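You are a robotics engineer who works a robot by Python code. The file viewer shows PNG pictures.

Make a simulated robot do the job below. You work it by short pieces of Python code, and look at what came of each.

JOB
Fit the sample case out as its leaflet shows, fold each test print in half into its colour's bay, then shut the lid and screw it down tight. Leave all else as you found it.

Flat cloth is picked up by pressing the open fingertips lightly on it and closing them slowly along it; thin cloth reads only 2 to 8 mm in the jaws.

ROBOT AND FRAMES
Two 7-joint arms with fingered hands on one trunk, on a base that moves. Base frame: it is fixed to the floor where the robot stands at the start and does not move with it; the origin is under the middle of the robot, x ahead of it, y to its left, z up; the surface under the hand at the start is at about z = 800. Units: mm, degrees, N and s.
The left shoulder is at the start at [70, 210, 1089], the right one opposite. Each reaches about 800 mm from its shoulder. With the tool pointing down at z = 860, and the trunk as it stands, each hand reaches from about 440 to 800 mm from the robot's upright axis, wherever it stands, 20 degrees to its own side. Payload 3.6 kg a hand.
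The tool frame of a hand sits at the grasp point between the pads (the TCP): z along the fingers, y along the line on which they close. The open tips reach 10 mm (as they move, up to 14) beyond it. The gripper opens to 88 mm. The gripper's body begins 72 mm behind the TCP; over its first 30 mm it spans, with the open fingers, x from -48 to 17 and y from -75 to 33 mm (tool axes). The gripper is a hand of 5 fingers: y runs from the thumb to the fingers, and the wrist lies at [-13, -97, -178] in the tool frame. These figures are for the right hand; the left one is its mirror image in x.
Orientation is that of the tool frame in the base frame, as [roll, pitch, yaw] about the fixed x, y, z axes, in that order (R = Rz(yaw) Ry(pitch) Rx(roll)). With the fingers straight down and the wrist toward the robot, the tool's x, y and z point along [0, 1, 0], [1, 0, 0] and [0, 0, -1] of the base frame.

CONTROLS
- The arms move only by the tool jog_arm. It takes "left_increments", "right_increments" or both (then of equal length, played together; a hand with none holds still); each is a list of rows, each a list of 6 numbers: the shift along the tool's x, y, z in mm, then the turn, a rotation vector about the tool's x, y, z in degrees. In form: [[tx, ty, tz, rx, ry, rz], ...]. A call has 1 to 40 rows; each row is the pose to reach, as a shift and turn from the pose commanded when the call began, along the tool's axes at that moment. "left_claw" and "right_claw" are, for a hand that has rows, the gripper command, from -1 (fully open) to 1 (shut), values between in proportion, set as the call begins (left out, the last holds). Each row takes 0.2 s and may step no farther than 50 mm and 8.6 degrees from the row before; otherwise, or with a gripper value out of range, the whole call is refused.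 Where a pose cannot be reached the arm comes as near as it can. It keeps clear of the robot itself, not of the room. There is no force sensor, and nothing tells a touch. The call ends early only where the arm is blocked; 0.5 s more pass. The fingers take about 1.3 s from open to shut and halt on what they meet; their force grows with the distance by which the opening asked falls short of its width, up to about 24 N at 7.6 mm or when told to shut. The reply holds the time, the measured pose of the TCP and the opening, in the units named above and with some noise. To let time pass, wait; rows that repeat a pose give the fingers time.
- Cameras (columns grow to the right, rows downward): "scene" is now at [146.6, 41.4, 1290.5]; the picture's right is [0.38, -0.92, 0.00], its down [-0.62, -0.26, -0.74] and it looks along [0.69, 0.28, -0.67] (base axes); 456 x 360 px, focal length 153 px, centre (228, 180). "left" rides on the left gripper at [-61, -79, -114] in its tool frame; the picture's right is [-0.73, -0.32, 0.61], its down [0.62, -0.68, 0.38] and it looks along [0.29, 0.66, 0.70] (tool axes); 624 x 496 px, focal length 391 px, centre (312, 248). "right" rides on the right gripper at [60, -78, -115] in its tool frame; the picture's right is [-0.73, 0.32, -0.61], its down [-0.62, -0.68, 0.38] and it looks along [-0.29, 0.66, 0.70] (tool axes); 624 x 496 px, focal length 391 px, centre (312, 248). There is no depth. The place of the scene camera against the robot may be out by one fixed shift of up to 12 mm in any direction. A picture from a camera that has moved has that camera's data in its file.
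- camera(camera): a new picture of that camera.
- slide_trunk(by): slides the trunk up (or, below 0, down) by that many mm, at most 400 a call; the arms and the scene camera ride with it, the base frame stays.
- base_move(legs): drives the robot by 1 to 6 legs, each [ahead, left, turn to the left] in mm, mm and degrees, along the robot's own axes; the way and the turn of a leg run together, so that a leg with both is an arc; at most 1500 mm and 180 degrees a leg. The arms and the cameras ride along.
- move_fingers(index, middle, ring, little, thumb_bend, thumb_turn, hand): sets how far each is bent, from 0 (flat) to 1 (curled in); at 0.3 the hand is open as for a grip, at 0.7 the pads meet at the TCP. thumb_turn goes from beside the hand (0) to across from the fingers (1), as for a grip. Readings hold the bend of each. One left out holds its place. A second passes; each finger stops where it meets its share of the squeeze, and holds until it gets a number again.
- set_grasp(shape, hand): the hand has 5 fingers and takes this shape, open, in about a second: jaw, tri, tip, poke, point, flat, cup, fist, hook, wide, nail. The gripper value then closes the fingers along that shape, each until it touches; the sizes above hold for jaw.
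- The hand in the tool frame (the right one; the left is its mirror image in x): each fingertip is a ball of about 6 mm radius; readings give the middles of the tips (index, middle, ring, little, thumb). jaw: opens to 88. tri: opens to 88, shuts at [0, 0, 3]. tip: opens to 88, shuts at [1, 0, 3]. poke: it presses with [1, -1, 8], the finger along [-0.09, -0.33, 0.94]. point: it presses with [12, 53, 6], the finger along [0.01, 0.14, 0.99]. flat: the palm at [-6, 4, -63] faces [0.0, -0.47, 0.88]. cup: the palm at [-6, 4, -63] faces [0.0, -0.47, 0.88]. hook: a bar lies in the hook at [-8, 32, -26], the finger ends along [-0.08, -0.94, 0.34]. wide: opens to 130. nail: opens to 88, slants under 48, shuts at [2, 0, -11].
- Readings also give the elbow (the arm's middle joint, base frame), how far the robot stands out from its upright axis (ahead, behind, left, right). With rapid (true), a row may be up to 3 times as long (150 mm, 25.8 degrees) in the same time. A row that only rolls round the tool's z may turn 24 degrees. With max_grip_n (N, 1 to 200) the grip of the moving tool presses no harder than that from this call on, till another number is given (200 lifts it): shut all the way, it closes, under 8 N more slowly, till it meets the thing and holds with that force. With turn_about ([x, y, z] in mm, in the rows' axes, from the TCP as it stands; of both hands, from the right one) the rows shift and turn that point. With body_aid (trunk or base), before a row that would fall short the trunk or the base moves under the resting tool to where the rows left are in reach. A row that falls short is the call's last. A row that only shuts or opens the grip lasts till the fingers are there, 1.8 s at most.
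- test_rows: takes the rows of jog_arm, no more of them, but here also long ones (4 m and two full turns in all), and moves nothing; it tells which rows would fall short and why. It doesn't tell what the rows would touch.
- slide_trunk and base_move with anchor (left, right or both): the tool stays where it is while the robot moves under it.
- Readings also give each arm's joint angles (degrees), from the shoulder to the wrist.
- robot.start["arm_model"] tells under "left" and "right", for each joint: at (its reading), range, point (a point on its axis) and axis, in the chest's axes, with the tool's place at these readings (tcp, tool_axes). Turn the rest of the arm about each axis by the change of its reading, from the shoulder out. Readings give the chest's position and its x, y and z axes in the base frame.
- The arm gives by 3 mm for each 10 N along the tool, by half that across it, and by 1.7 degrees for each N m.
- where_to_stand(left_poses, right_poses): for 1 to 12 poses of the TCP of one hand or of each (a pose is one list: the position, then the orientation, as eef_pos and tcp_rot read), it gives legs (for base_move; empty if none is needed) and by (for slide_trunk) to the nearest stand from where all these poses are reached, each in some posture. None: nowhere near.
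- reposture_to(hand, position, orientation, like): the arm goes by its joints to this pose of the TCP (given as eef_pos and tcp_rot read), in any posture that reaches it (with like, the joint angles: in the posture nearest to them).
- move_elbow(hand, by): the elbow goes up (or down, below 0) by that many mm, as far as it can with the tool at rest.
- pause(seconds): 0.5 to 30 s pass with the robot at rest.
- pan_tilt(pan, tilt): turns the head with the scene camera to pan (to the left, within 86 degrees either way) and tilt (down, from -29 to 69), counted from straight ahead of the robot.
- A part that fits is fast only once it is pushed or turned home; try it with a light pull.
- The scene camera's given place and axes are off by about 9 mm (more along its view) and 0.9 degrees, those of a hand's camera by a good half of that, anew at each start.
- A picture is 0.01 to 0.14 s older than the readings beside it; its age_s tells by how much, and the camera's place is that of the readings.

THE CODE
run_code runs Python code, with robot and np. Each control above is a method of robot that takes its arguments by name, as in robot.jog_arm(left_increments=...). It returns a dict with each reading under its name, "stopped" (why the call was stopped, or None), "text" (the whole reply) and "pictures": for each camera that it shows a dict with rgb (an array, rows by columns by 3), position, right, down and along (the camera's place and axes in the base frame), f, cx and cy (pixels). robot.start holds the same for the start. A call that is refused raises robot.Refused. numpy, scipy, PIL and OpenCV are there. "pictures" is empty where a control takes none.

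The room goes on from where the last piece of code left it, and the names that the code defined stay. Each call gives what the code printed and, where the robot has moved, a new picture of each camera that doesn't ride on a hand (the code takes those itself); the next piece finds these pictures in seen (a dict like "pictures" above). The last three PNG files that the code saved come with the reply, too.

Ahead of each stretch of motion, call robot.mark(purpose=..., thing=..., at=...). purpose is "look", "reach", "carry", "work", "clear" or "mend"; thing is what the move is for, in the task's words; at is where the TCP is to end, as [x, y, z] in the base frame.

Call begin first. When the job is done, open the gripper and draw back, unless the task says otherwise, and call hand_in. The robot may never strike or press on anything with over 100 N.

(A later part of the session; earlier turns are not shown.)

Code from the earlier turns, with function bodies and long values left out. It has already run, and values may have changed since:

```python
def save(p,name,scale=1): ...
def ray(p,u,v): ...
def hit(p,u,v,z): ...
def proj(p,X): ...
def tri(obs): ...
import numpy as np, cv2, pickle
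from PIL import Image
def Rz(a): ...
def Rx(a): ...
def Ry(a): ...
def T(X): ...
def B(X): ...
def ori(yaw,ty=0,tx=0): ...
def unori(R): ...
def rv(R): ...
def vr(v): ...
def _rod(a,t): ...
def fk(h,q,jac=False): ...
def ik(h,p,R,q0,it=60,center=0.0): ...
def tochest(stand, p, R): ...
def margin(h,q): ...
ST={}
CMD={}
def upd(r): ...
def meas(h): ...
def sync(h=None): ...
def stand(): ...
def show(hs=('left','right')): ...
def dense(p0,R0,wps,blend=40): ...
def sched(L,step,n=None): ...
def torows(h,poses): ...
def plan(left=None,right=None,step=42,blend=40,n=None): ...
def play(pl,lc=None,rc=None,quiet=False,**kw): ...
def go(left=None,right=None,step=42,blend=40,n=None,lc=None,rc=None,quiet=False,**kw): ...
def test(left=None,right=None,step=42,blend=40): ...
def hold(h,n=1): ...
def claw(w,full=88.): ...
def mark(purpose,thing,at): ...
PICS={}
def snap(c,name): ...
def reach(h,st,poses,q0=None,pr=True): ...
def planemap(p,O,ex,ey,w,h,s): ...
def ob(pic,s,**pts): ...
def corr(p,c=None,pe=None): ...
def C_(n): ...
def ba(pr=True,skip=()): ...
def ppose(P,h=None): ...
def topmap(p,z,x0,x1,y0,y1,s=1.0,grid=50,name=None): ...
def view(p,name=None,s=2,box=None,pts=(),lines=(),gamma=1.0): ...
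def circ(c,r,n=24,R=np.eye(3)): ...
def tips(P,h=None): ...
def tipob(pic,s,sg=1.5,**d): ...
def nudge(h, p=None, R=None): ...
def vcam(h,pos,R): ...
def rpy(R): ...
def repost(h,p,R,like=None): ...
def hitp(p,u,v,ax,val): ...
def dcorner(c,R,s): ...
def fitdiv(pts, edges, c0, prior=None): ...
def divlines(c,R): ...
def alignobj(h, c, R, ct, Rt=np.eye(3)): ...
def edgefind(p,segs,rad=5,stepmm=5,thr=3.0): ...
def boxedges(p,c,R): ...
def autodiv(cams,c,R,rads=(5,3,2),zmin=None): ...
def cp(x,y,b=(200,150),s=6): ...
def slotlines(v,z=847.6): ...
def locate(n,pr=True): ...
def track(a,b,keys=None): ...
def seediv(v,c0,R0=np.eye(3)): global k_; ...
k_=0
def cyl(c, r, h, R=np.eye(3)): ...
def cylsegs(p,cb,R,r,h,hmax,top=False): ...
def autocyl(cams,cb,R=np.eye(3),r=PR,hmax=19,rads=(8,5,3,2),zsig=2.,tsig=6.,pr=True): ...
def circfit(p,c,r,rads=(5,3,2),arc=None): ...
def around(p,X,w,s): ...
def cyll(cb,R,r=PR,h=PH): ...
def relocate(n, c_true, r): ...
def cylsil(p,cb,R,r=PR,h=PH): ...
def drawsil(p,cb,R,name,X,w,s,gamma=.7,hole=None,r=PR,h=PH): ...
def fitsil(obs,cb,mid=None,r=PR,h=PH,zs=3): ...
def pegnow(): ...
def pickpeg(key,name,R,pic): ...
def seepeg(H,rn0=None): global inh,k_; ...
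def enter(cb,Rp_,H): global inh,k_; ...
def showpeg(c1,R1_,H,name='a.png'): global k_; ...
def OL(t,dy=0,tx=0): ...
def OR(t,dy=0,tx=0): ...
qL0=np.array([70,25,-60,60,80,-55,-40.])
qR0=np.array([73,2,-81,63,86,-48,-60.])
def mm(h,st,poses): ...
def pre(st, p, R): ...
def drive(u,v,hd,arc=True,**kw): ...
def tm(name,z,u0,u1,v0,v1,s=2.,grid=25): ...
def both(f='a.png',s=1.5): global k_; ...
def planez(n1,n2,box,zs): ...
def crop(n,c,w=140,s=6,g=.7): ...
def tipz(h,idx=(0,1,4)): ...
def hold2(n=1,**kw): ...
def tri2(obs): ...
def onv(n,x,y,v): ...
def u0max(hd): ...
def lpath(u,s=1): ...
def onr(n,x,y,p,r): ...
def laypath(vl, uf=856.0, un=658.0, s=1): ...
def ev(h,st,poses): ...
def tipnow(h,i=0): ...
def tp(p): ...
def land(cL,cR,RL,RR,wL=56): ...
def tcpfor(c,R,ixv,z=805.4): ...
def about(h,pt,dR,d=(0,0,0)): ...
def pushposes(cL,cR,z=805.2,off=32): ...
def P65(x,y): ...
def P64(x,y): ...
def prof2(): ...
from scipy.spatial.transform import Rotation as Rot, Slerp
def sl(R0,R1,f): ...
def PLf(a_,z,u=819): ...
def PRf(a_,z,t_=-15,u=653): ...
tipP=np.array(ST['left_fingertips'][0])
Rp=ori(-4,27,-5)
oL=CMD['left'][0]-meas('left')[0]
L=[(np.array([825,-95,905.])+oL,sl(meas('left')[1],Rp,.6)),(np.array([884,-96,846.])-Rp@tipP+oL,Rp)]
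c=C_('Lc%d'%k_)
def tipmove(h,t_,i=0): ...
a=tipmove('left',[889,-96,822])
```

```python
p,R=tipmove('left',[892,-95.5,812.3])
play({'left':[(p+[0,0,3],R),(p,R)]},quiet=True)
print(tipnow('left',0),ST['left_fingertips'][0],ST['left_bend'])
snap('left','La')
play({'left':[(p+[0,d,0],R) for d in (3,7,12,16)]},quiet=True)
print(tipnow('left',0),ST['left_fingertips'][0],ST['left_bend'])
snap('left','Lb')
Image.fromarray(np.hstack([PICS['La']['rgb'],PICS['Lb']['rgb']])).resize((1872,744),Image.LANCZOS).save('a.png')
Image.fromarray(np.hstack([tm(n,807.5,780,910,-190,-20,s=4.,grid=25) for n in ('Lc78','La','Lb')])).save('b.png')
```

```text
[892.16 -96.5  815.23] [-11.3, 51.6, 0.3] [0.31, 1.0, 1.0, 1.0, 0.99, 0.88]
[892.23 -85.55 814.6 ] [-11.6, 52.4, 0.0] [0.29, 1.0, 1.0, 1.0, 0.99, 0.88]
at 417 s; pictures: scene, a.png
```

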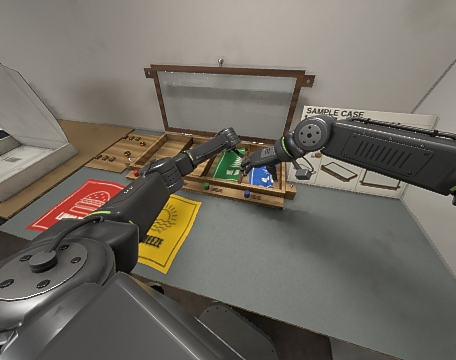

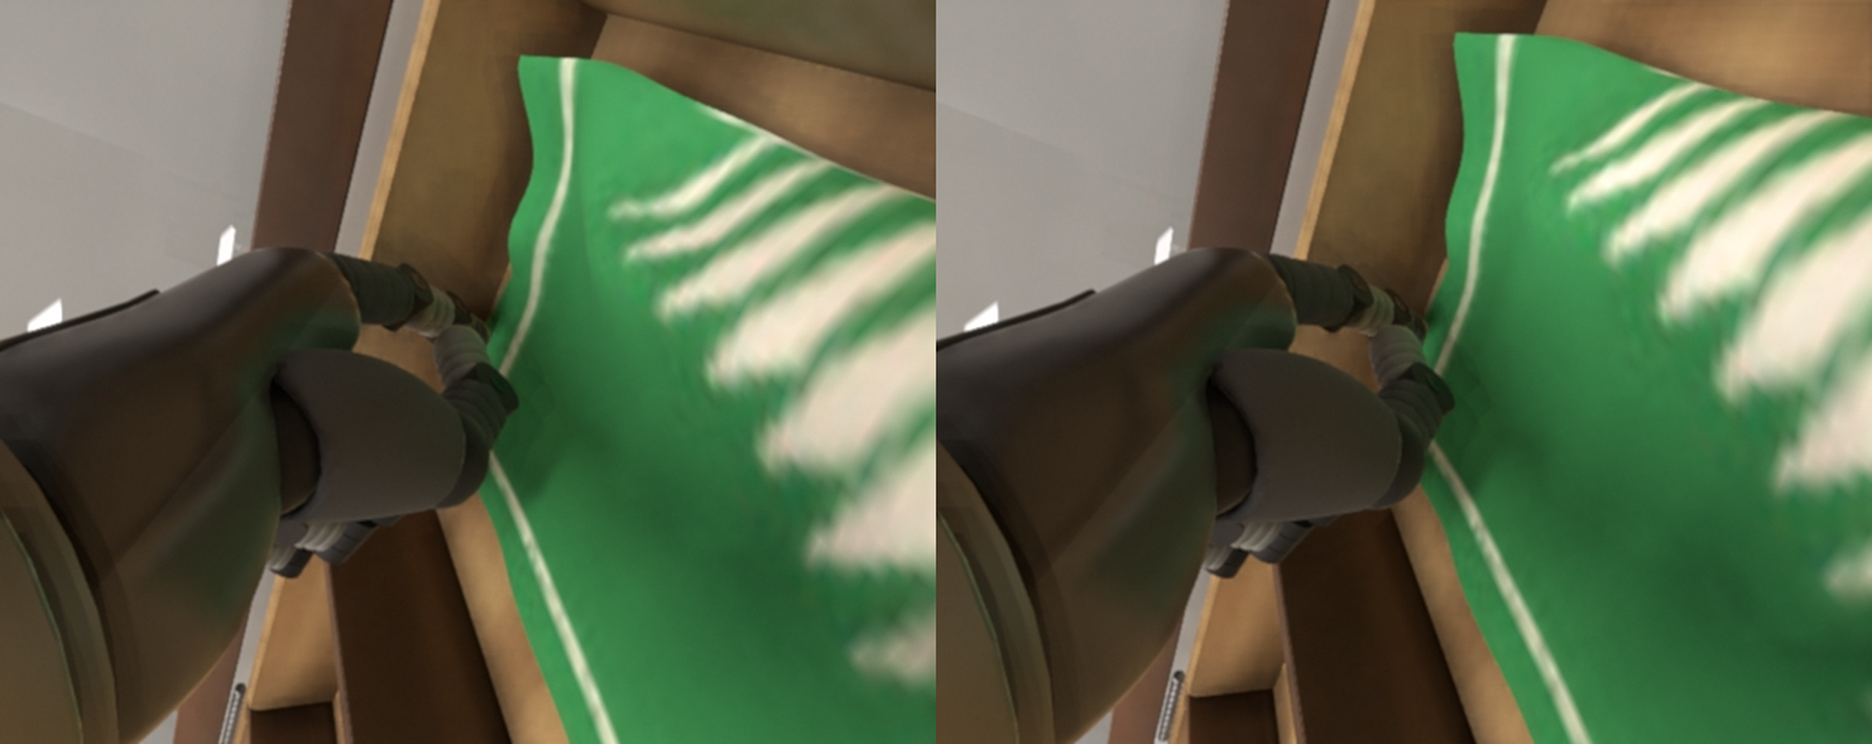

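```python
Image.fromarray(np.hstack([tm(n,807.5,780,910,-190,-20,s=3.,grid=25) for n in ('Lc78','La','Lb')])).save('c.png')
```

```text
at 417 s; pictures: c.png
```

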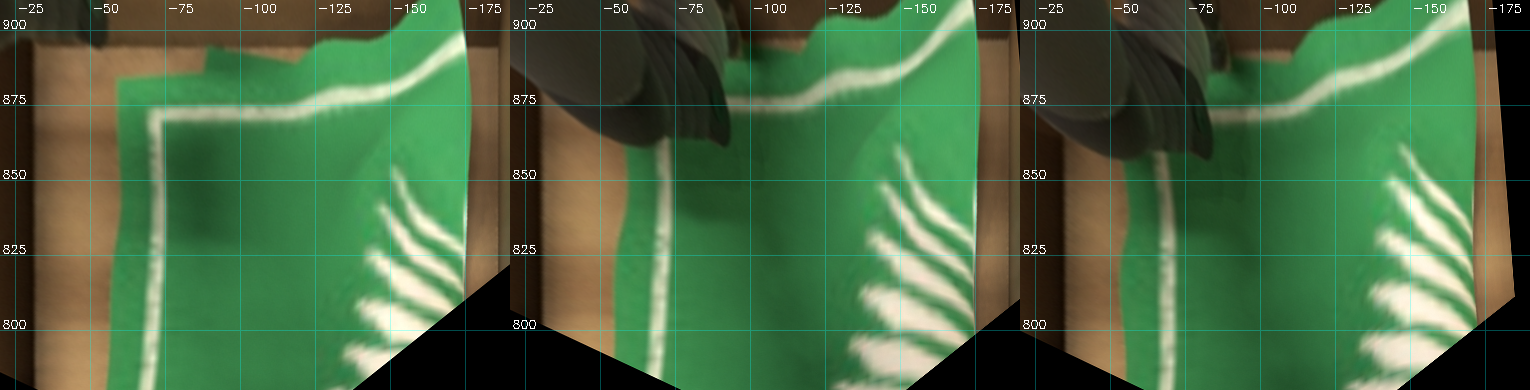

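```python
p,R=CMD['left']; tipP=np.array([-11.6,52.4,0.]); t0=p+R@tipP
rows=[]
for d,ro in [(4,28),(9,29.5),(14,31),(18,32.5),(22,34)]:
    Rn=ori(-4,ro,-5); rows.append((t0+[-0.03*d,d,0]-Rn@tipP,Rn))
play({'left':rows},quiet=True)
print(tipnow('left',0),ST['left_fingertips'][0],ST['left_bend'],ST['stopped'])
snap('left','Lb')
Image.fromarray(np.hstack([tm(n,807.5,780,910,-190,-20,s=4.,grid=25) for n in ('Lb',)])).save('b.png')
view(C_('Lb'),'a.png',2)
```

```text
[892.38 -60.75 813.66] [-11.0, 52.9, 0.4] [0.29, 1.0, 1.0, 1.0, 0.99, 0.88] None
at 418 s; pictures: scene, b.png, a.png
```

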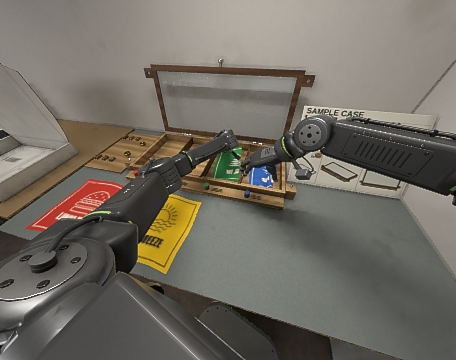

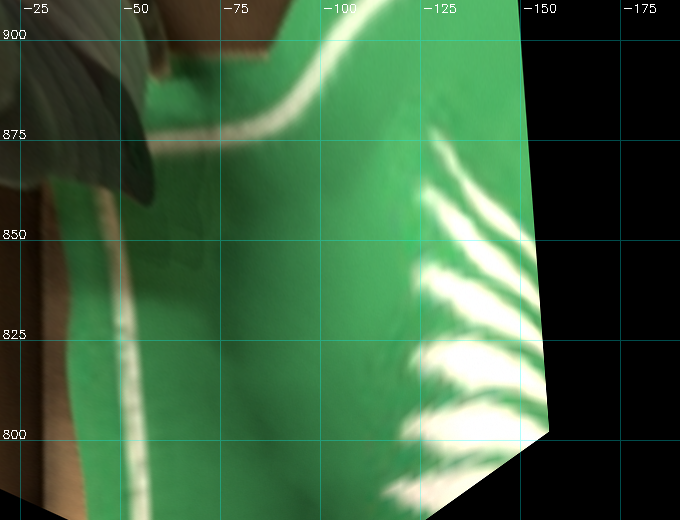

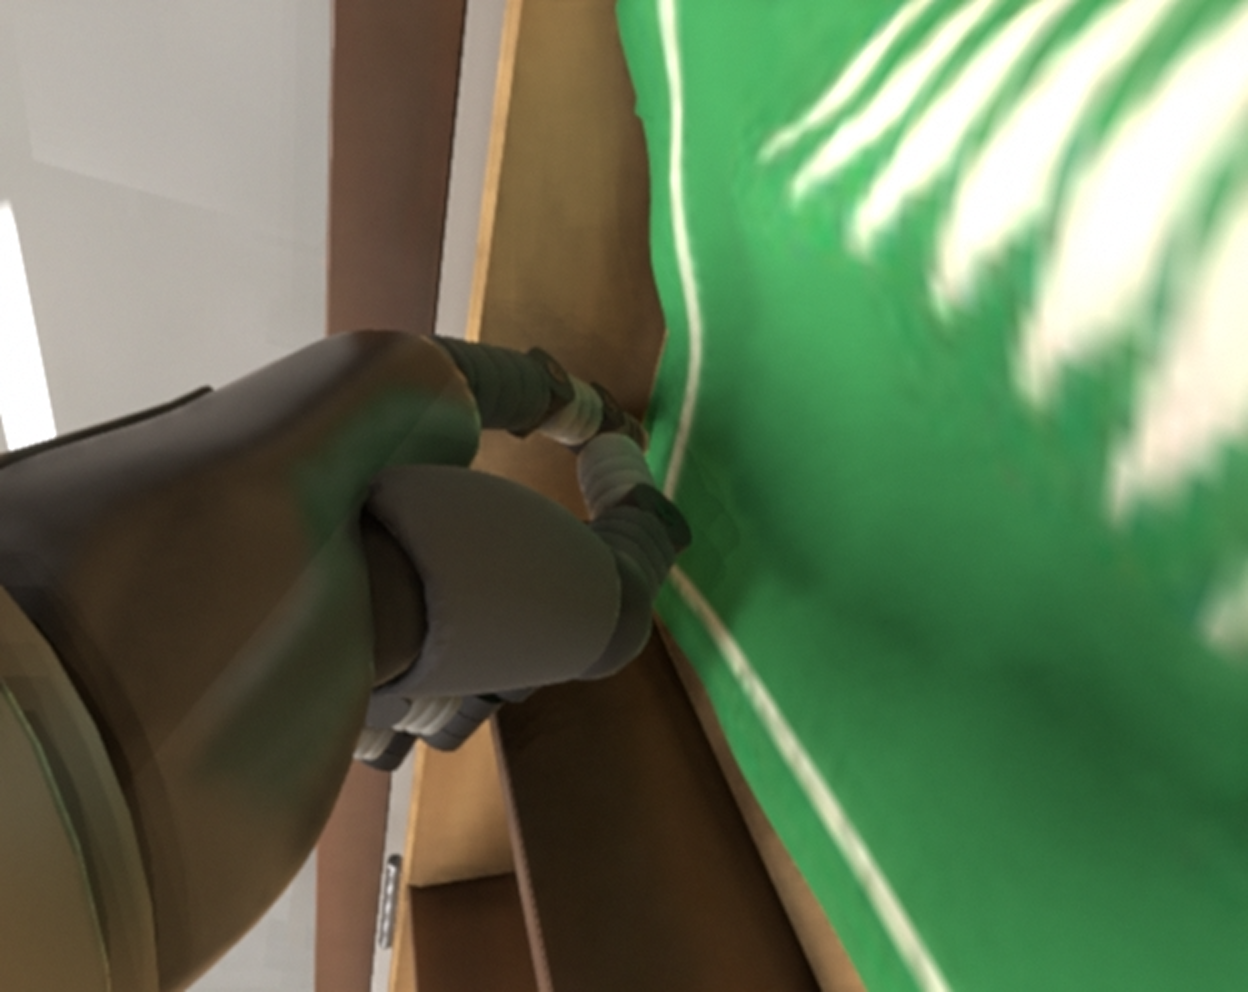

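```python
p,R=CMD['left']; t0=p+R@tipP
rows=[]
for d,yw in [(3,1),(7,6),(11,10),(14,13),(17,15)]:
    Rn=ori(yw,34,-6); rows.append((t0+[-0.02*d,d,0]-Rn@tipP,Rn))
off=CMD['left'][0]-meas('left')[0]
reach('left',tuple(stand()),[(p_-off,R_) for p_,R_ in rows],q0=np.array(ST['left_joint angles'],float))
_=test(left=rows,step=5,blend=0)
print(ST['left_joint angles'])
```

```text
[840. -46. 816.] [ 1. 34. -6.] q [66, 33, -65, 52, 17, -66, 31] e 0.0 0.0 m 15 elb [463.  -6. 992.]
   [839. -47. 816.] [ 6. 34. -6.] q [69, 31, -70, 47, 19, -68, 36] e 0.0 0.0 m 13 elb [ 469.  -20. 1001.]
   [838. -46. 816.] [10. 34. -6.] q [71, 29, -75, 43, 22, -69, 39] e 0.0 0.0 m 12 elb [ 474.  -34. 1008.]
   [838. -46. 816.] [13. 34. -6.] q [73, 26, -78, 38, 24, -70, 41] e 0.0 0.0 m 11 elb [ 477.  -47. 1013.]
   [838. -45. 816.] [15. 34. -6.] q [74, 25, -80, 35, 26, -70, 42] e 0.0 0.0 m 11 elb [ 479.  -56. 1016.]
every row is in reach
left fingertips at the last pose, as now bent (base frame): [[763.0, 466.0, 813.0], [727.0, 413.0, 858.0], [719.0, 416.0, 869.0], [714.0, 420.0, 877.0], [754.0, 435.0, 827.0]]
[63.2, 35.9, -60.3, 56.5, 17.0, -64.8, 25.4]
at 418 s; pictures: scene
```

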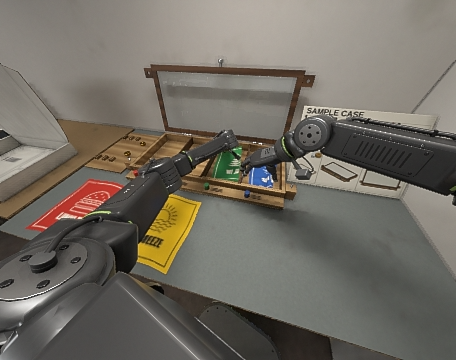

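```python
play({'left':rows},quiet=True)
print(tipnow('left',0),ST['left_fingertips'][0],ST['left_bend'],ST['stopped'])
mark('clear','green print',[820,-60,900])
p,R=CMD['left']
go(left=[(p+[-3,0,10],R),(p+[-12,-10,50],ori(2,26,-6)),(p+[-22,-22,75],ori(-14,18,-6))],step=22,blend=10)
both()
Image.fromarray(np.hstack([tm(n,807.5,720,910,-200,-10,s=4.,grid=25) for n in ('Lc%d'%k_,)])).save('b.png')
```

```text
[892.31 -44.02 814.05] [-11.9, 53.1, -1.0] [0.3, 1.0, 1.0, 1.0, 0.99, 0.88] None
left [814.3 -65.1 889.5] [-14.4  18.3  -5.9] w 80.5 dcmd [-1.2  5.4 -2.1] [ 0.3  0.  -0.4] q [63, 47, -51, 75, 37, -67, 17] elb [ 441.   68. 1003.]
t 422.4 stand [  58.7 -256.6  -16.  1088.5] stopped None
pics 79
at 422 s; pictures: scene, a.png, b.png
```

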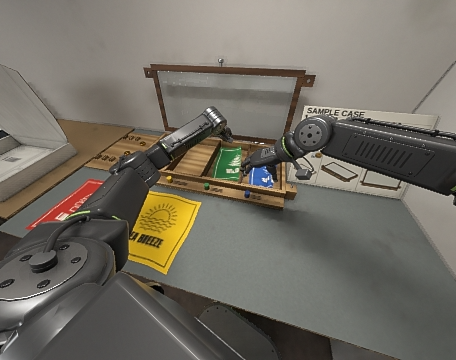

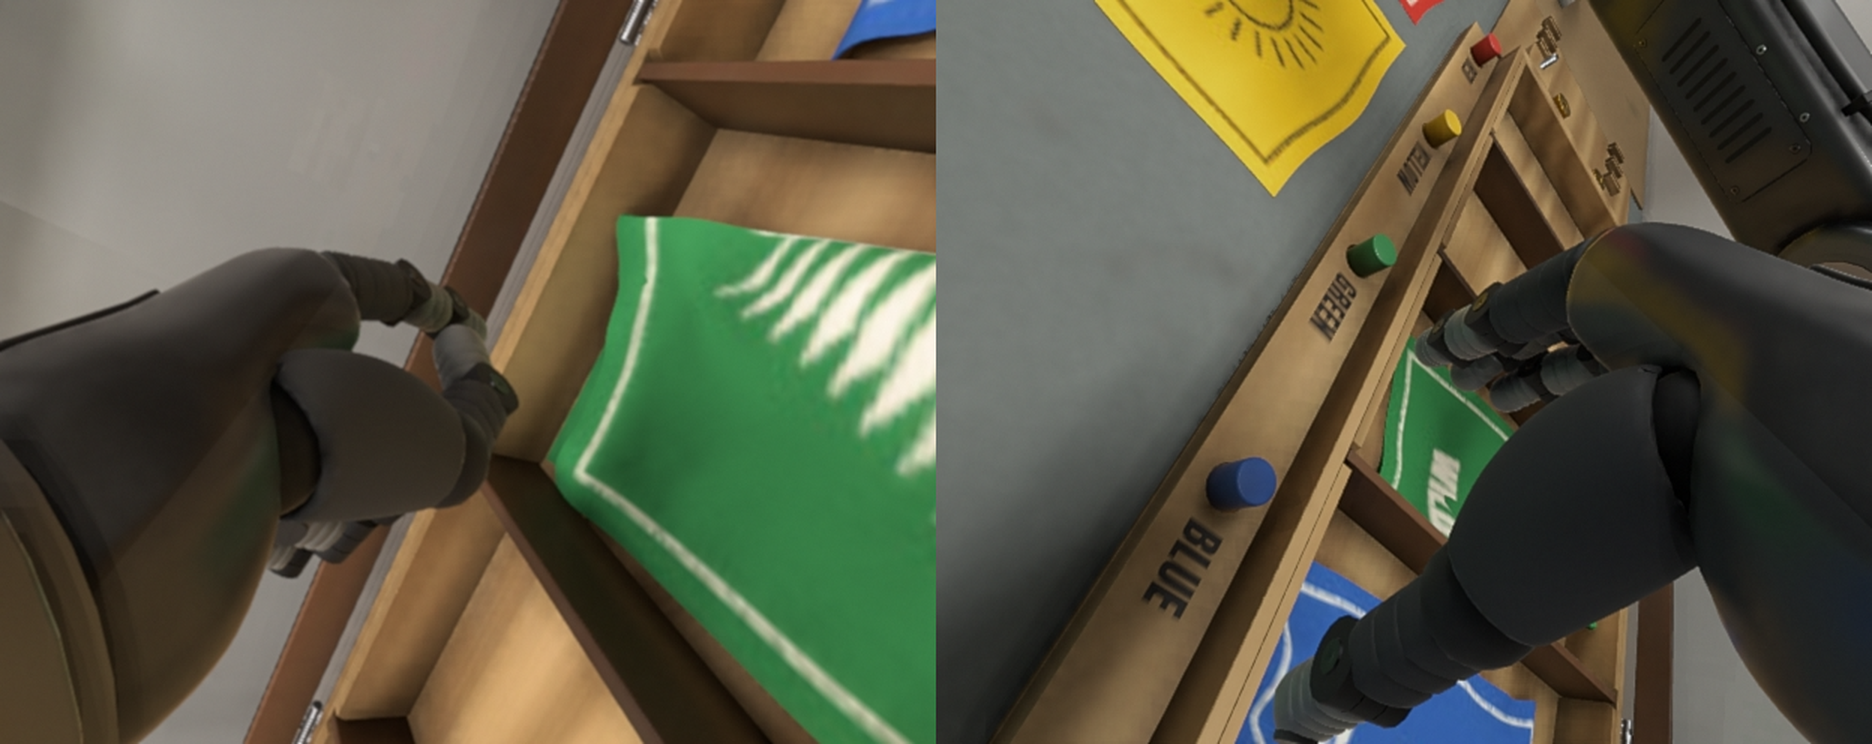

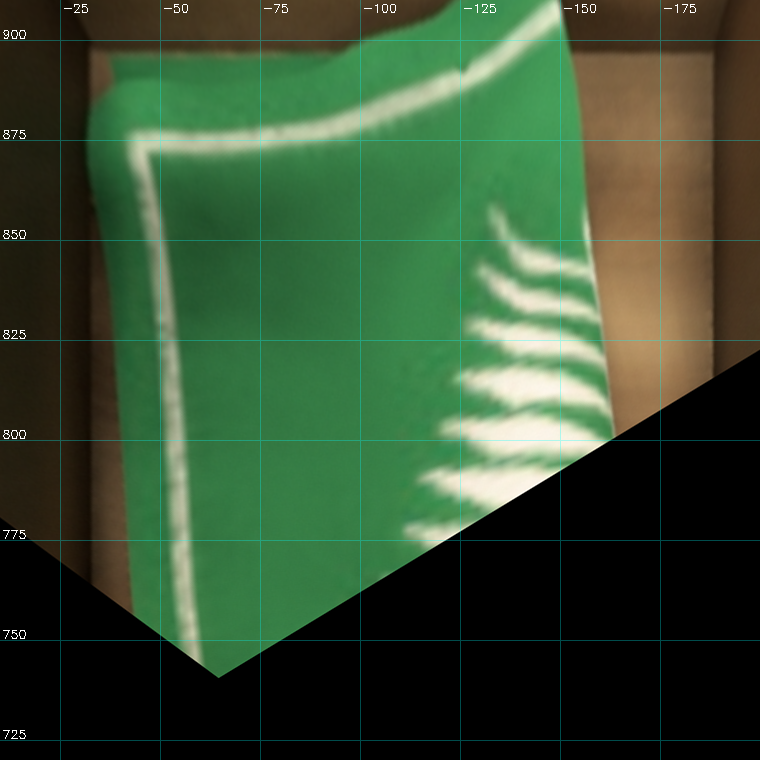

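```python
c=C_('Rc79')
Image.fromarray(np.hstack([tm('Sc79',801.5,240,560,-100,230,s=2.,grid=50),tm('Rc67',801.5,240,560,-100,520,s=2.,grid=50)])).save('a.png')
for st in [(-130,91,-14,1089),(-130,110,-16,1089),(-110,110,-18,1089)]:
    print(st)
    for dy in (4,12):
        reach('left',st,[(np.array([500,61,z]),OL(13,dy,-1)) for z in (900,808,950)],q0=qL0)
    reach('right',st,[(np.array([303,66,z]),OR(12,0,-1)) for z in (900,808,950)],q0=qR0)
```

```text
(-130, 91, -14, 1089)
   [500  61 900] [-86.  13.  -1.] q [78, 38, -74, 81, 91, -59, -39] e 0.0 0.0 m 22 elb [ 274.  378. 1045.]
   [500  61 808] [-86.  13.  -1.] q [68, 36, -74, 77, 87, -51, -44] e 0.0 0.0 m 30 elb [ 266.  372. 1000.]
   [500  61 950] [-86.  13.  -1.] q [87, 39, -79, 80, 97, -60, -38] e 0.0 0.0 m 21 elb [ 277.  379. 1084.]
   [500  61 900] [-78.  13.  -1.] q [78, 39, -75, 84, 84, -57, -26] e 0.0 0.0 m 24 elb [ 273.  382. 1046.]
   [500  61 808] [-78.  13.  -1.] q [68, 37, -76, 81, 79, -48, -29] e 0.0 0.0 m 33 elb [ 264.  376. 1001.]
   [500  61 950] [-78.  13.  -1.] q [88, 40, -80, 84, 90, -58, -25] e 0.0 0.0 m 23 elb [ 276.  383. 1085.]
   [303  66 900] [ 90. -12.  -1.] q [84, 23, -86, 106, 90, -54, -27] e 0.0 0.0 m 27 elb [ 145. -294. 1059.]
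   [303  66 808] [ 90. -12.  -1.] q [72, 23, -88, 103, 80, -50, -31] e 0.0 0.0 m 31 elb [ 134. -288.  998.]
   [303  66 950] [ 90. -12.  -1.] q [91, 23, -85, 106, 97, -56, -27] e 0.0 0.0 m 25 elb [ 147. -294. 1097.]
(-130, 110, -16, 1089)
   [500  61 900] [-86.  13.  -1.] q [78, 39, -74, 81, 90, -58, -36] e 0.0 0.0 m 23 elb [ 283.  385. 1045.]
   [500  61 808] [-86.  13.  -1.] q [68, 37, -75, 78, 86, -50, -41] e 0.0 0.0 m 31 elb [ 274.  380. 1000.]
   [500  61 950] [-86.  13.  -1.] q [87, 39, -79, 81, 96, -60, -35] e 0.0 0.0 m 21 elb [ 286.  386. 1084.]
   [500  61 900] [-78.  13.  -1.] q [78, 39, -75, 85, 82, -57, -23] e 0.0 0.0 m 24 elb [ 282.  389. 1046.]
   [500  61 808] [-78.  13.  -1.] q [68, 38, -76, 81, 77, -48, -26] e 0.0 0.0 m 33 elb [ 273.  384. 1002.]
   [500  61 950] [-78.  13.  -1.] q [88, 40, -80, 85, 89, -58, -22] e 0.0 0.0 m 23 elb [ 285.  390. 1085.]
   [303  66 900] [ 90. -12.  -1.] q [83, 24, -85, 105, 93, -55, -31] e 0.0 0.0 m 26 elb [ 130. -286. 1058.]
   [303  66 808] [ 90. -12.  -1.] q [72, 23, -88, 102, 83, -50, -36] e 0.0 0.0 m 31 elb [ 120. -279.  998.]
   [303  66 950] [ 90. -12.  -1.] q [91, 23, -84, 105, 100, -57, -31] e 0.0 0.0 m 24 elb [ 132. -285. 1096.]
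(-110, 110, -18, 1089)
   [500  61 900] [-86.  13.  -1.] q [77, 44, -74, 90, 87, -57, -30] e 0.0 0.0 m 24 elb [ 302.  400. 1044.]
   [500  61 808] [-86.  13.  -1.] q [67, 43, -75, 86, 83, -49, -35] e 0.0 0.0 m 32 elb [ 294.  395. 1002.]
   [500  61 950] [-86.  13.  -1.] q [87, 45, -80, 89, 94, -59, -29] e 0.0 0.0 m 22 elb [ 306.  400. 1083.]
   [500  61 900] [-78.  13.  -1.] q [77, 45, -75, 93, 80, -57, -18] e 0.0 0.0 m 24 elb [ 302.  402. 1046.]
   [500  61 808] [-78.  13.  -1.] q [67, 43, -77, 89, 73, -48, -20] e 0.0 0.0 m 33 elb [ 294.  398. 1004.]
   [500  61 950] [-78.  13.  -1.] q [88, 45, -81, 93, 87, -58, -17] e 0.0 0.0 m 23 elb [ 305.  403. 1086.]
   [303  66 900] [ 90. -12.  -1.] q [84, 23, -86, 108, 91, -54, -29] e 0.0 0.0 m 27 elb [ 139. -291. 1060.]
   [303  66 808] [ 90. -12.  -1.] q [72, 22, -89, 105, 81, -50, -33] e 0.0 0.0 m 31 elb [ 128. -284.  998.]
   [303  66 950] [ 90. -12.  -1.] q [91, 23, -85, 108, 99, -56, -28] e 0.0 0.0 m 25 elb [ 141. -291. 1097.]
at 422 s; pictures: a.png
```

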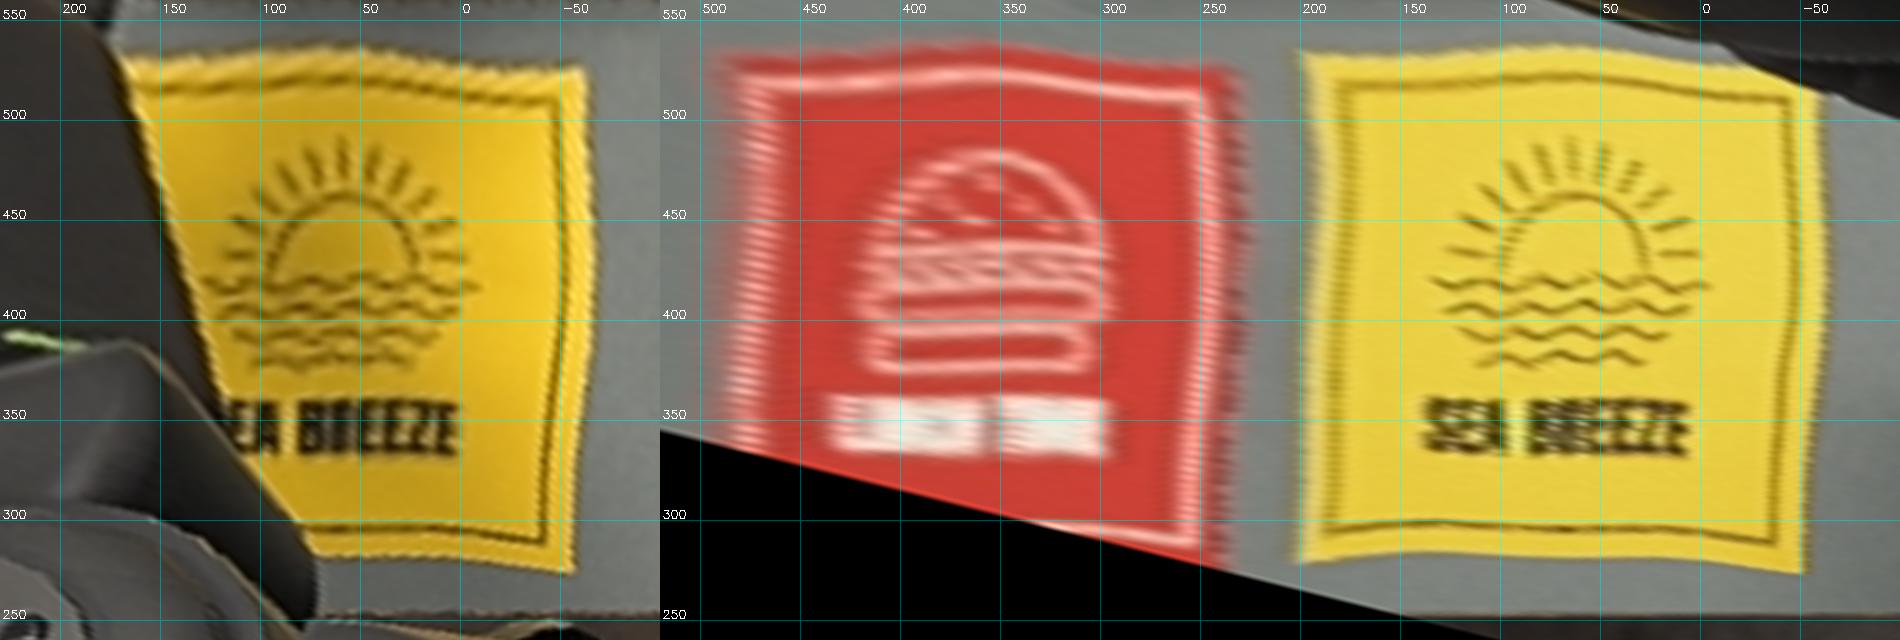

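```python
st=(-130,91,-14)
RLk,RRk=OL(13,4,-1.1),OR(12,0,-1.1)
mark('reach','yellow print',[306,66,808])
upd(robot.set_grasp(shape='jaw',hand='left'))
a=pre(st,[500,61,890],RLk); b=pre(st,[306,66,890],RRk)
oL=CMD['left'][0]-meas('left')[0]; oR=CMD['right'][0]-meas('right')[0]
l0=meas('left')
go(left=[((l0[0]+a[0])/2+[0,0,22],sl(l0[1],a[1],.5)),(a[0]+oL,a[1])],right=[(b[0]+oR,b[1])],lc=-1,rc=-1,step=45,max_grip_n=200)
drive(*st); show()
both()
Image.fromarray(np.hstack([tm('Lc%d'%k_,801.5,250,560,-90,220,s=2.5,grid=25),tm('Rc%d'%k_,801.5,250,560,-90,220,s=2.5,grid=25)])).save('b.png')
```

```text
left [ 688.4 -309.1  888.1] [-88.4  12.8  -0.8] w 82.8 dcmd [ 0.3  5.2 -3.8] [ 0.3  0.2 -0.3] q [65, 34, -54, 81, 78, -69, -40] elb [465.  -2. 994.]
right [ 495.6 -297.8  889.7] [ 87.5 -11.6  -1.3] w 82.2 dcmd [ 2.1  0.  -5.6] [ 0.2  0.4 -0.5] q [100, 21, -105, 105, 103, -37, -30] elb [ 321. -642. 1133.]
t 426.2 stand [  58.7 -258.   -16.  1089.5] stopped None
stand [-127.73   81.21  -14.1  1090.4 ]
left [503.8  56.2 886. ] [-86.2  12.7  -0.7] w 82.8 dcmd [ 0.1  5.2 -3.8] [ 0.3  0.2 -0.3] q [65, 34, -54, 80, 78, -69, -40] elb [265. 357. 990.]
right [310.1  59.7 889.6] [ 89.8 -11.5  -1.4] w 82.2 dcmd [ 2.1  0.1 -5.6] [ 0.2  0.4 -0.5] q [100, 21, -105, 105, 103, -37, -30] elb [ 148. -290. 1132.]
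t 428.7 stand [-127.7   81.2  -14.1 1090.4] stopped None
pics 80
at 429 s; pictures: scene, a.png, b.png
```

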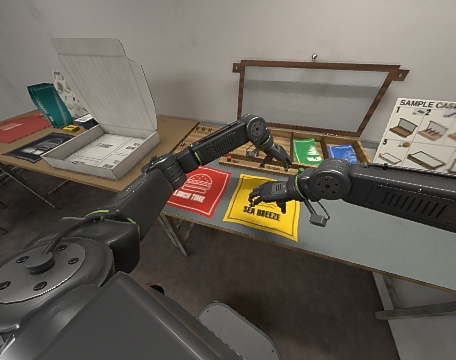

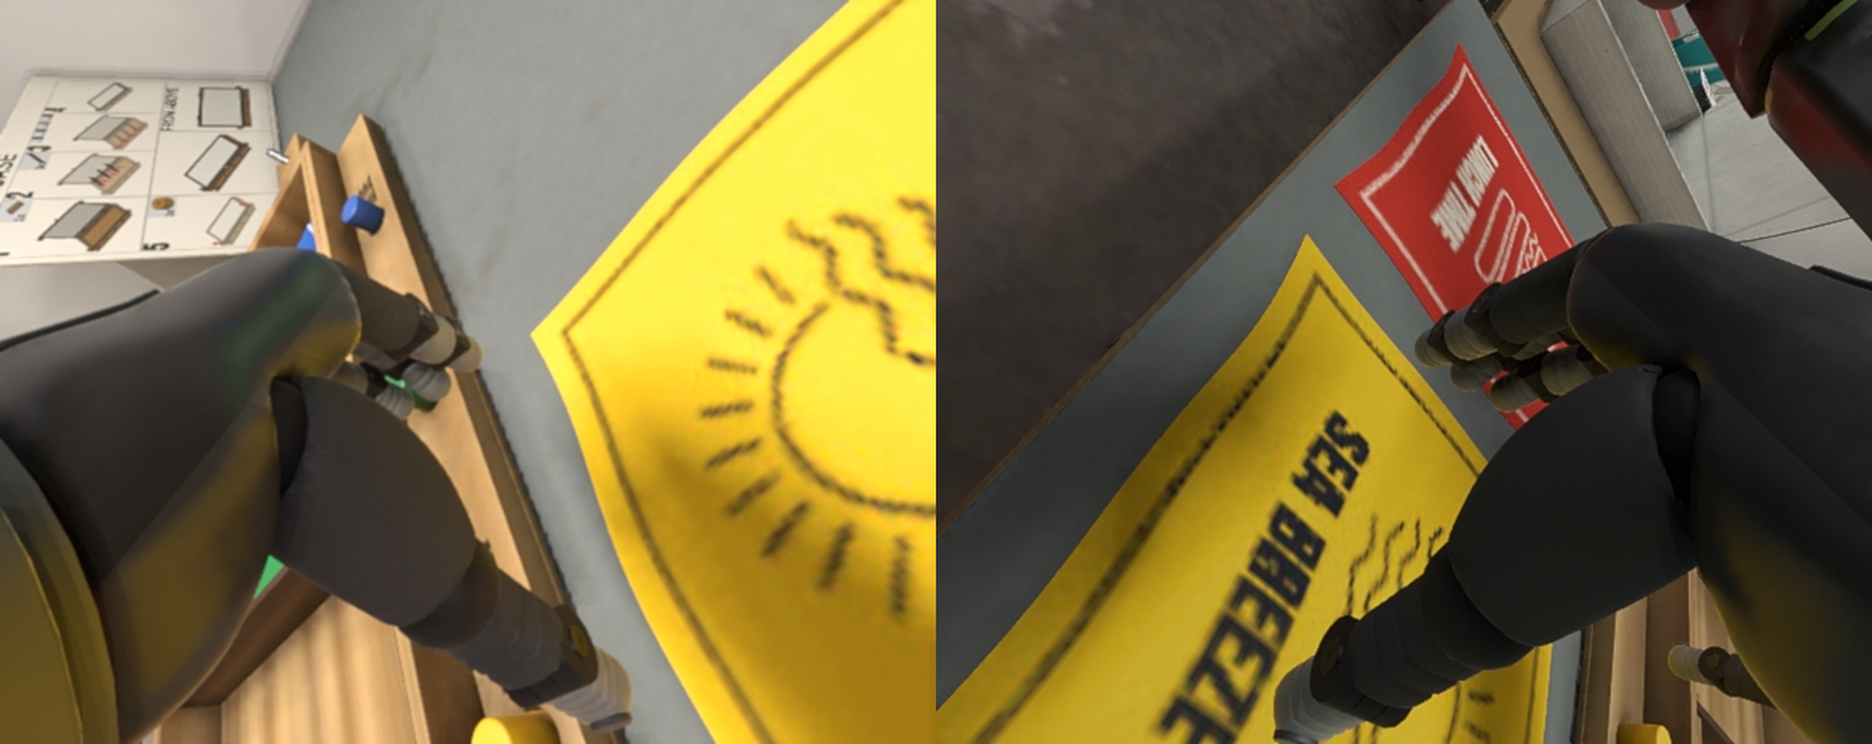

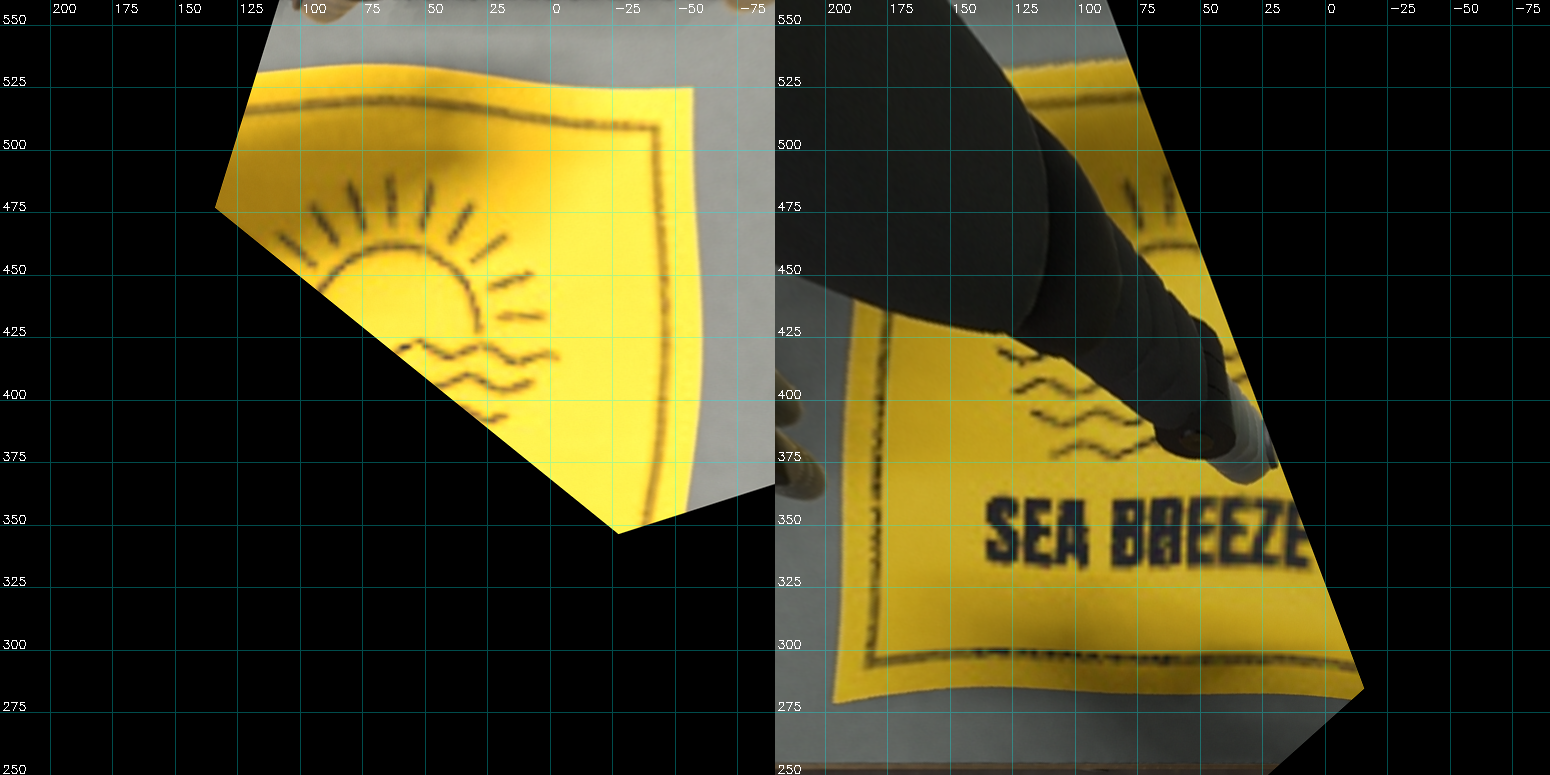

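```python
pr,Rr_=nudge('right',[307,72,815],RRk); pl,Rl=nudge('left',[500,63,850],RLk)
go(right=[(pr,Rr_)],left=[(pl,Rl)],step=26)
print(tipz('right',(0,1,2,4)))
def settle(h,c,R,zt=806.2,lim=4.):
    # one corrective row: level index and thumb, bring their tip centres to zt
    ti,tt=tipnow(h,0),tipnow(h,4); pm,Rm=meas(h)
    dz=zt-(ti[2]+tt[2])/2
    ang=np.degrees((ti[2]-tt[2])/100.)
    p,Rc=CMD[h]
    Rn=Rc@Rot.from_rotvec([np.radians(ang),0,0]).as_matrix()
    return (p+[c[0]-pm[0],c[1]-pm[1],dz],Rn),dz,ang
a,dz,ang=settle('right',(307,72),RRk); print(dz,ang)
print((a[0]-CMD['right'][0]), (a[1]@[0,50,0]-a[1]@[0,-50,0])[2]-(CMD['right'][1]@[0,100,0])[2])
```

```text
left [497.9  63.2 851.7] [-86.   12.8  -1.3] w 82.8 dcmd [-2.   5.4 -2.1] [ 0.1  0.4 -0.4] q [61, 35, -54, 82, 78, -66, -42] elb [255. 367. 971.]
right [306.5  72.1 814.5] [ 89.9 -11.9  -0.8] w 82.2 dcmd [ 1.6  0.2 -6.1] [-0.1  0.5 -0.6] q [94, 17, -112, 103, 94, -30, -26] elb [ 159. -273. 1098.]
t 430.0 stand [-127.9   82.7  -14.1 1086.6] stopped None
[[302.9, 119.8, 811.0], [317.0, 122.0, 812.6], [328.5, 122.8, 820.0], [306.8, 22.3, 812.8]]
-5.72773321278919 -1.0467705853293061
[ 0.47 -0.12 -5.73] 1.7837799417332418
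at 430 s; pictures: scene
```

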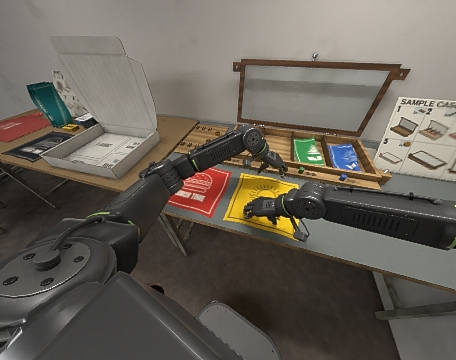

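```python
p,Rn=a; Rn=sl(CMD['right'][1],Rn,.7)
play({'right':[(p+[0,0,2],Rn),(p+[0,0,.3],Rn)]},quiet=True)
print(meas('right')[0],tipz('right',(0,1,4)),ST['right_fingertips'])
snap('right','Ra')
```

```text
[305.93  73.37 809.2 ] [[302.4, 121.1, 806.3], [316.6, 123.2, 808.1], [306.1, 23.6, 806.9]] [[4.4, 47.6, 3.3], [-9.8, 49.8, 4.7], [-22.6, 50.7, -0.2], [-36.8, 48.7, -16.5], [0.0, -49.8, 1.0]]
at 431 s; pictures: scene
```

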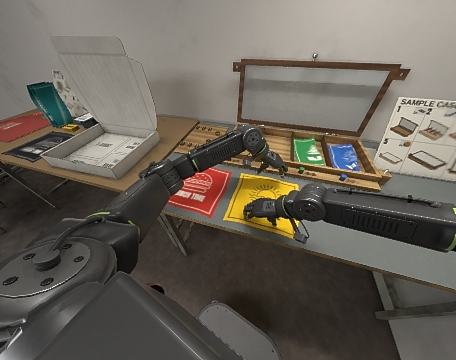

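```python
mark('work','yellow print',[306,72,809])
def closestep(h,w,n=2,dz=0.):
    p,R=CMD[h]
    play({h:[(p+[0,0,dz],R)]*n},quiet=True,**{('lc' if h=='left' else 'rc'):(claw(w) if w>0 else 1)})
    print(w,np.round(meas(h)[0],1),tipz(h,(0,1,4)),ST[h+'_width'])
closestep('right',62)
snap('right','Rb')
Image.fromarray(np.hstack([tm(n,801.5,250,450,-20,200,s=3.,grid=25) for n in ('Ra','Rb')])).save('b.png')
Image.fromarray(np.hstack([PICS['Ra']['rgb'],PICS['Rb']['rgb']])).resize((1872,744),Image.LANCZOS).save('a.png')
```

```text
62 [306.1  73.  810.6] [[302.1, 98.6, 807.3], [314.7, 99.7, 810.3], [304.9, 56.3, 807.5]] 36.9
at 432 s; pictures: scene, b.png, a.png
```

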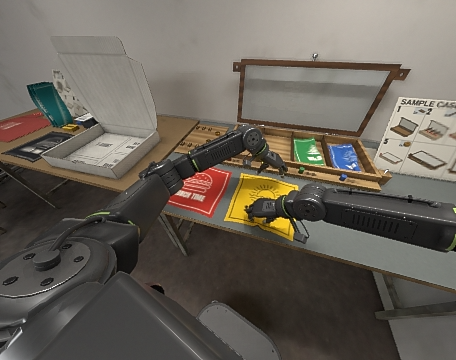

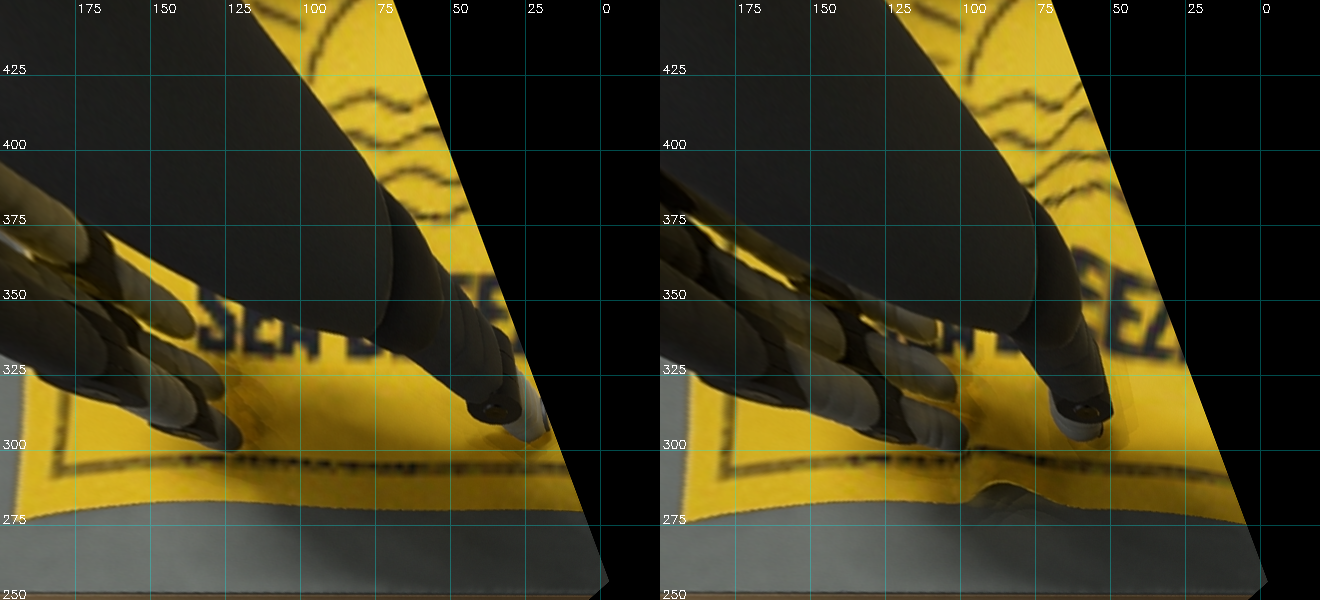

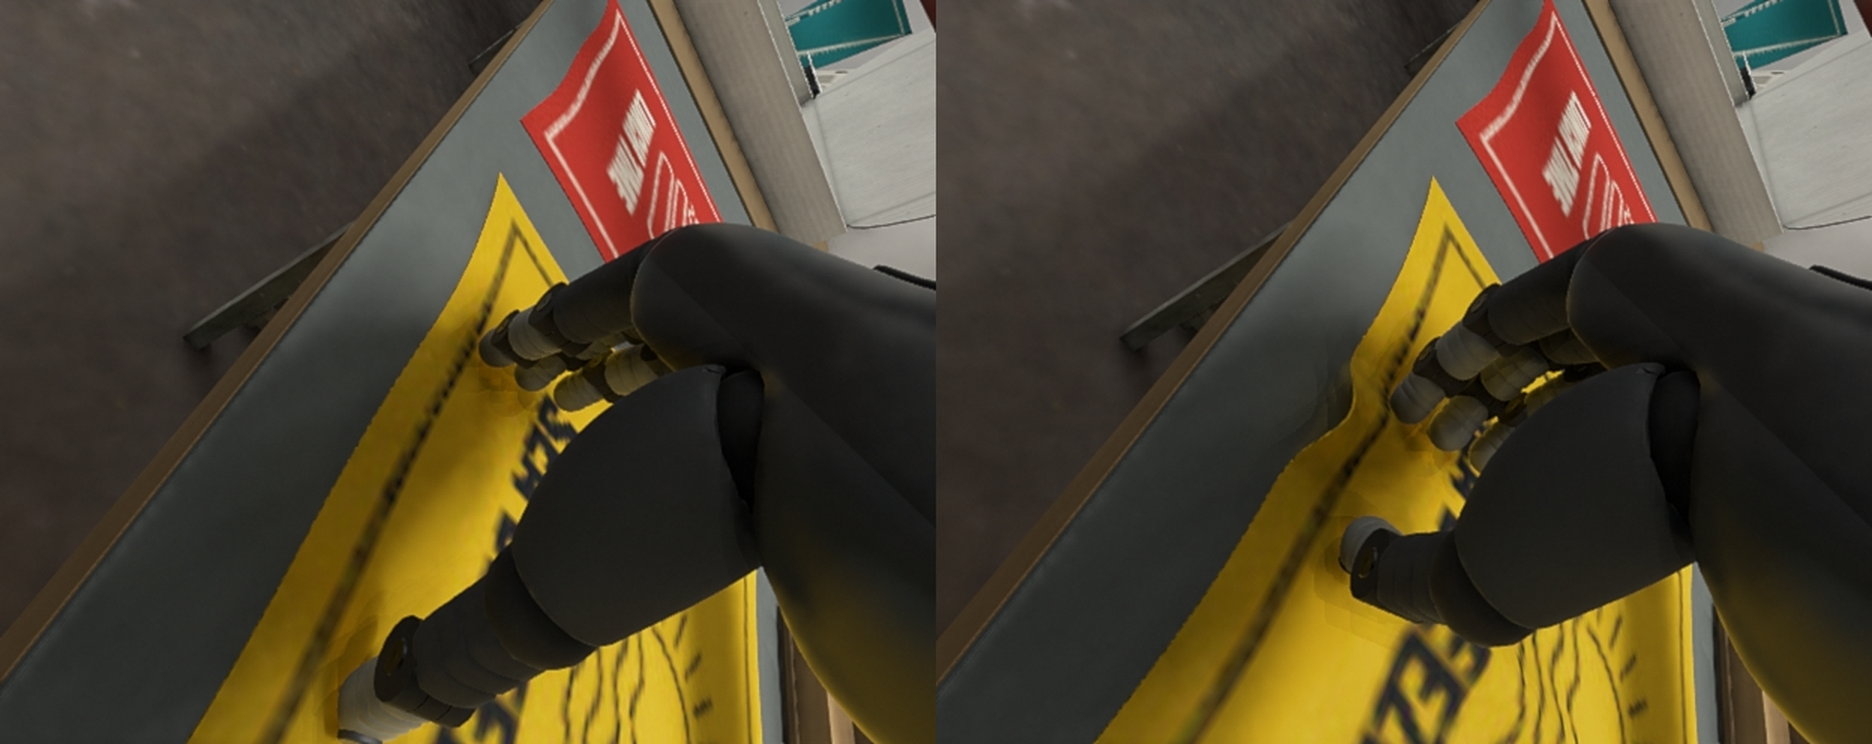

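```python
p,R=CMD['right']
play({'right':[(p+[0,0,-1.6],R)]},quiet=True)
print(np.round(meas('right')[0],1),tipz('right',(0,1,4)),ST['right_width'],ST['right_bend'])
snap('right','Ra')
Image.fromarray(np.hstack([tm(n,801.5,250,450,-20,200,s=3.,grid=25) for n in ('Rb','Ra')])).save('b.png')
```

```text
[305.8  73.4 810.6] [[301.3, 95.7, 807.0], [315.5, 93.5, 810.0], [306.8, 54.5, 807.9]] 29.9 [0.56, 0.57, 0.62, 0.62, 0.57, 1.0]
at 433 s; pictures: scene, b.png
```

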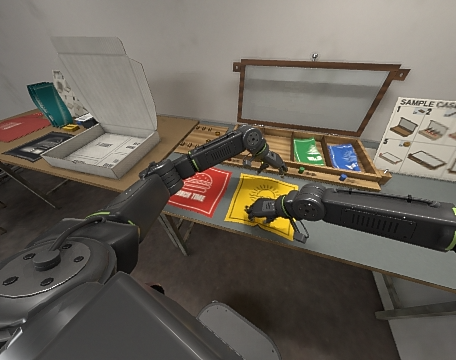

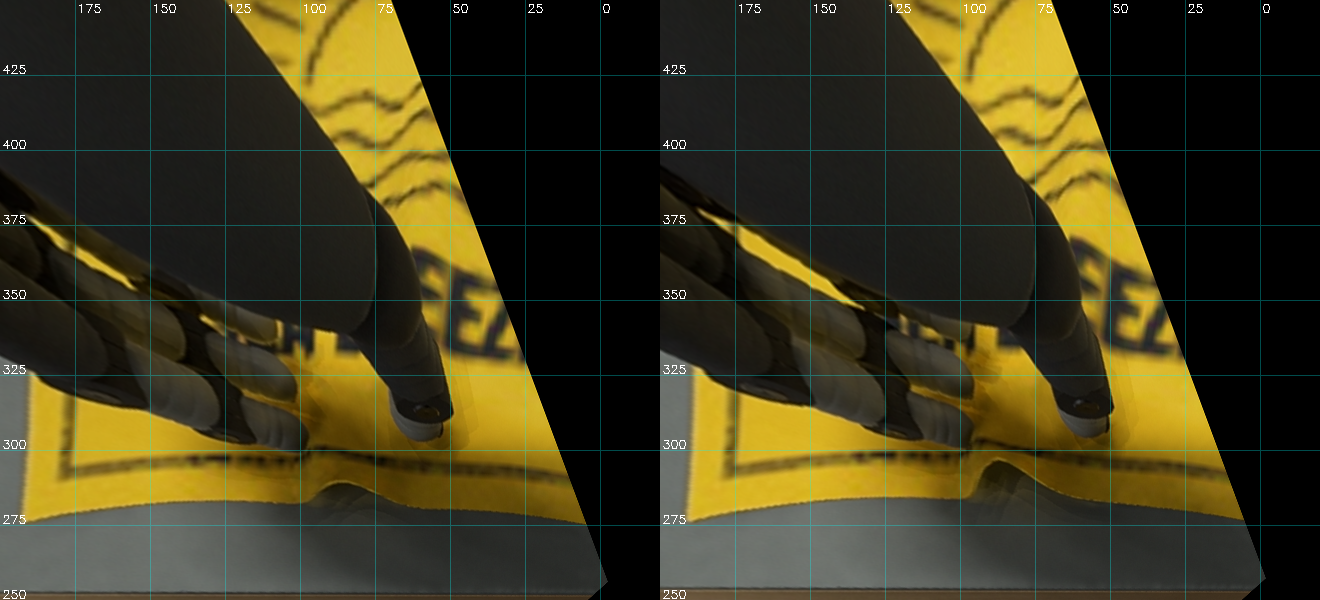

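```python
closestep('right',0,n=3)
print(ST['right_fingertips'],ST['right_bend'])
both()
Image.fromarray(np.hstack([tm('Lc%d'%k_,801.5,250,560,-90,220,s=2.5,grid=25),tm('Rc%d'%k_,801.5,250,560,-90,220,s=2.5,grid=25)])).save('b.png')
```

```text
0 [305.9  73.1 810.5] [[301.2, 85.3, 806.1], [315.8, 82.3, 811.4], [302.8, 76.9, 812.8]] 9.9
[[5.6, 12.0, 3.6], [-9.8, 9.1, 1.5], [-22.8, 7.0, -0.1], [-35.8, 8.1, -10.1], [2.6, 3.8, -2.8]] [0.65, 0.69, 0.7, 0.69, 0.69, 1.0]
pics 81
at 435 s; pictures: scene, a.png, b.png
```

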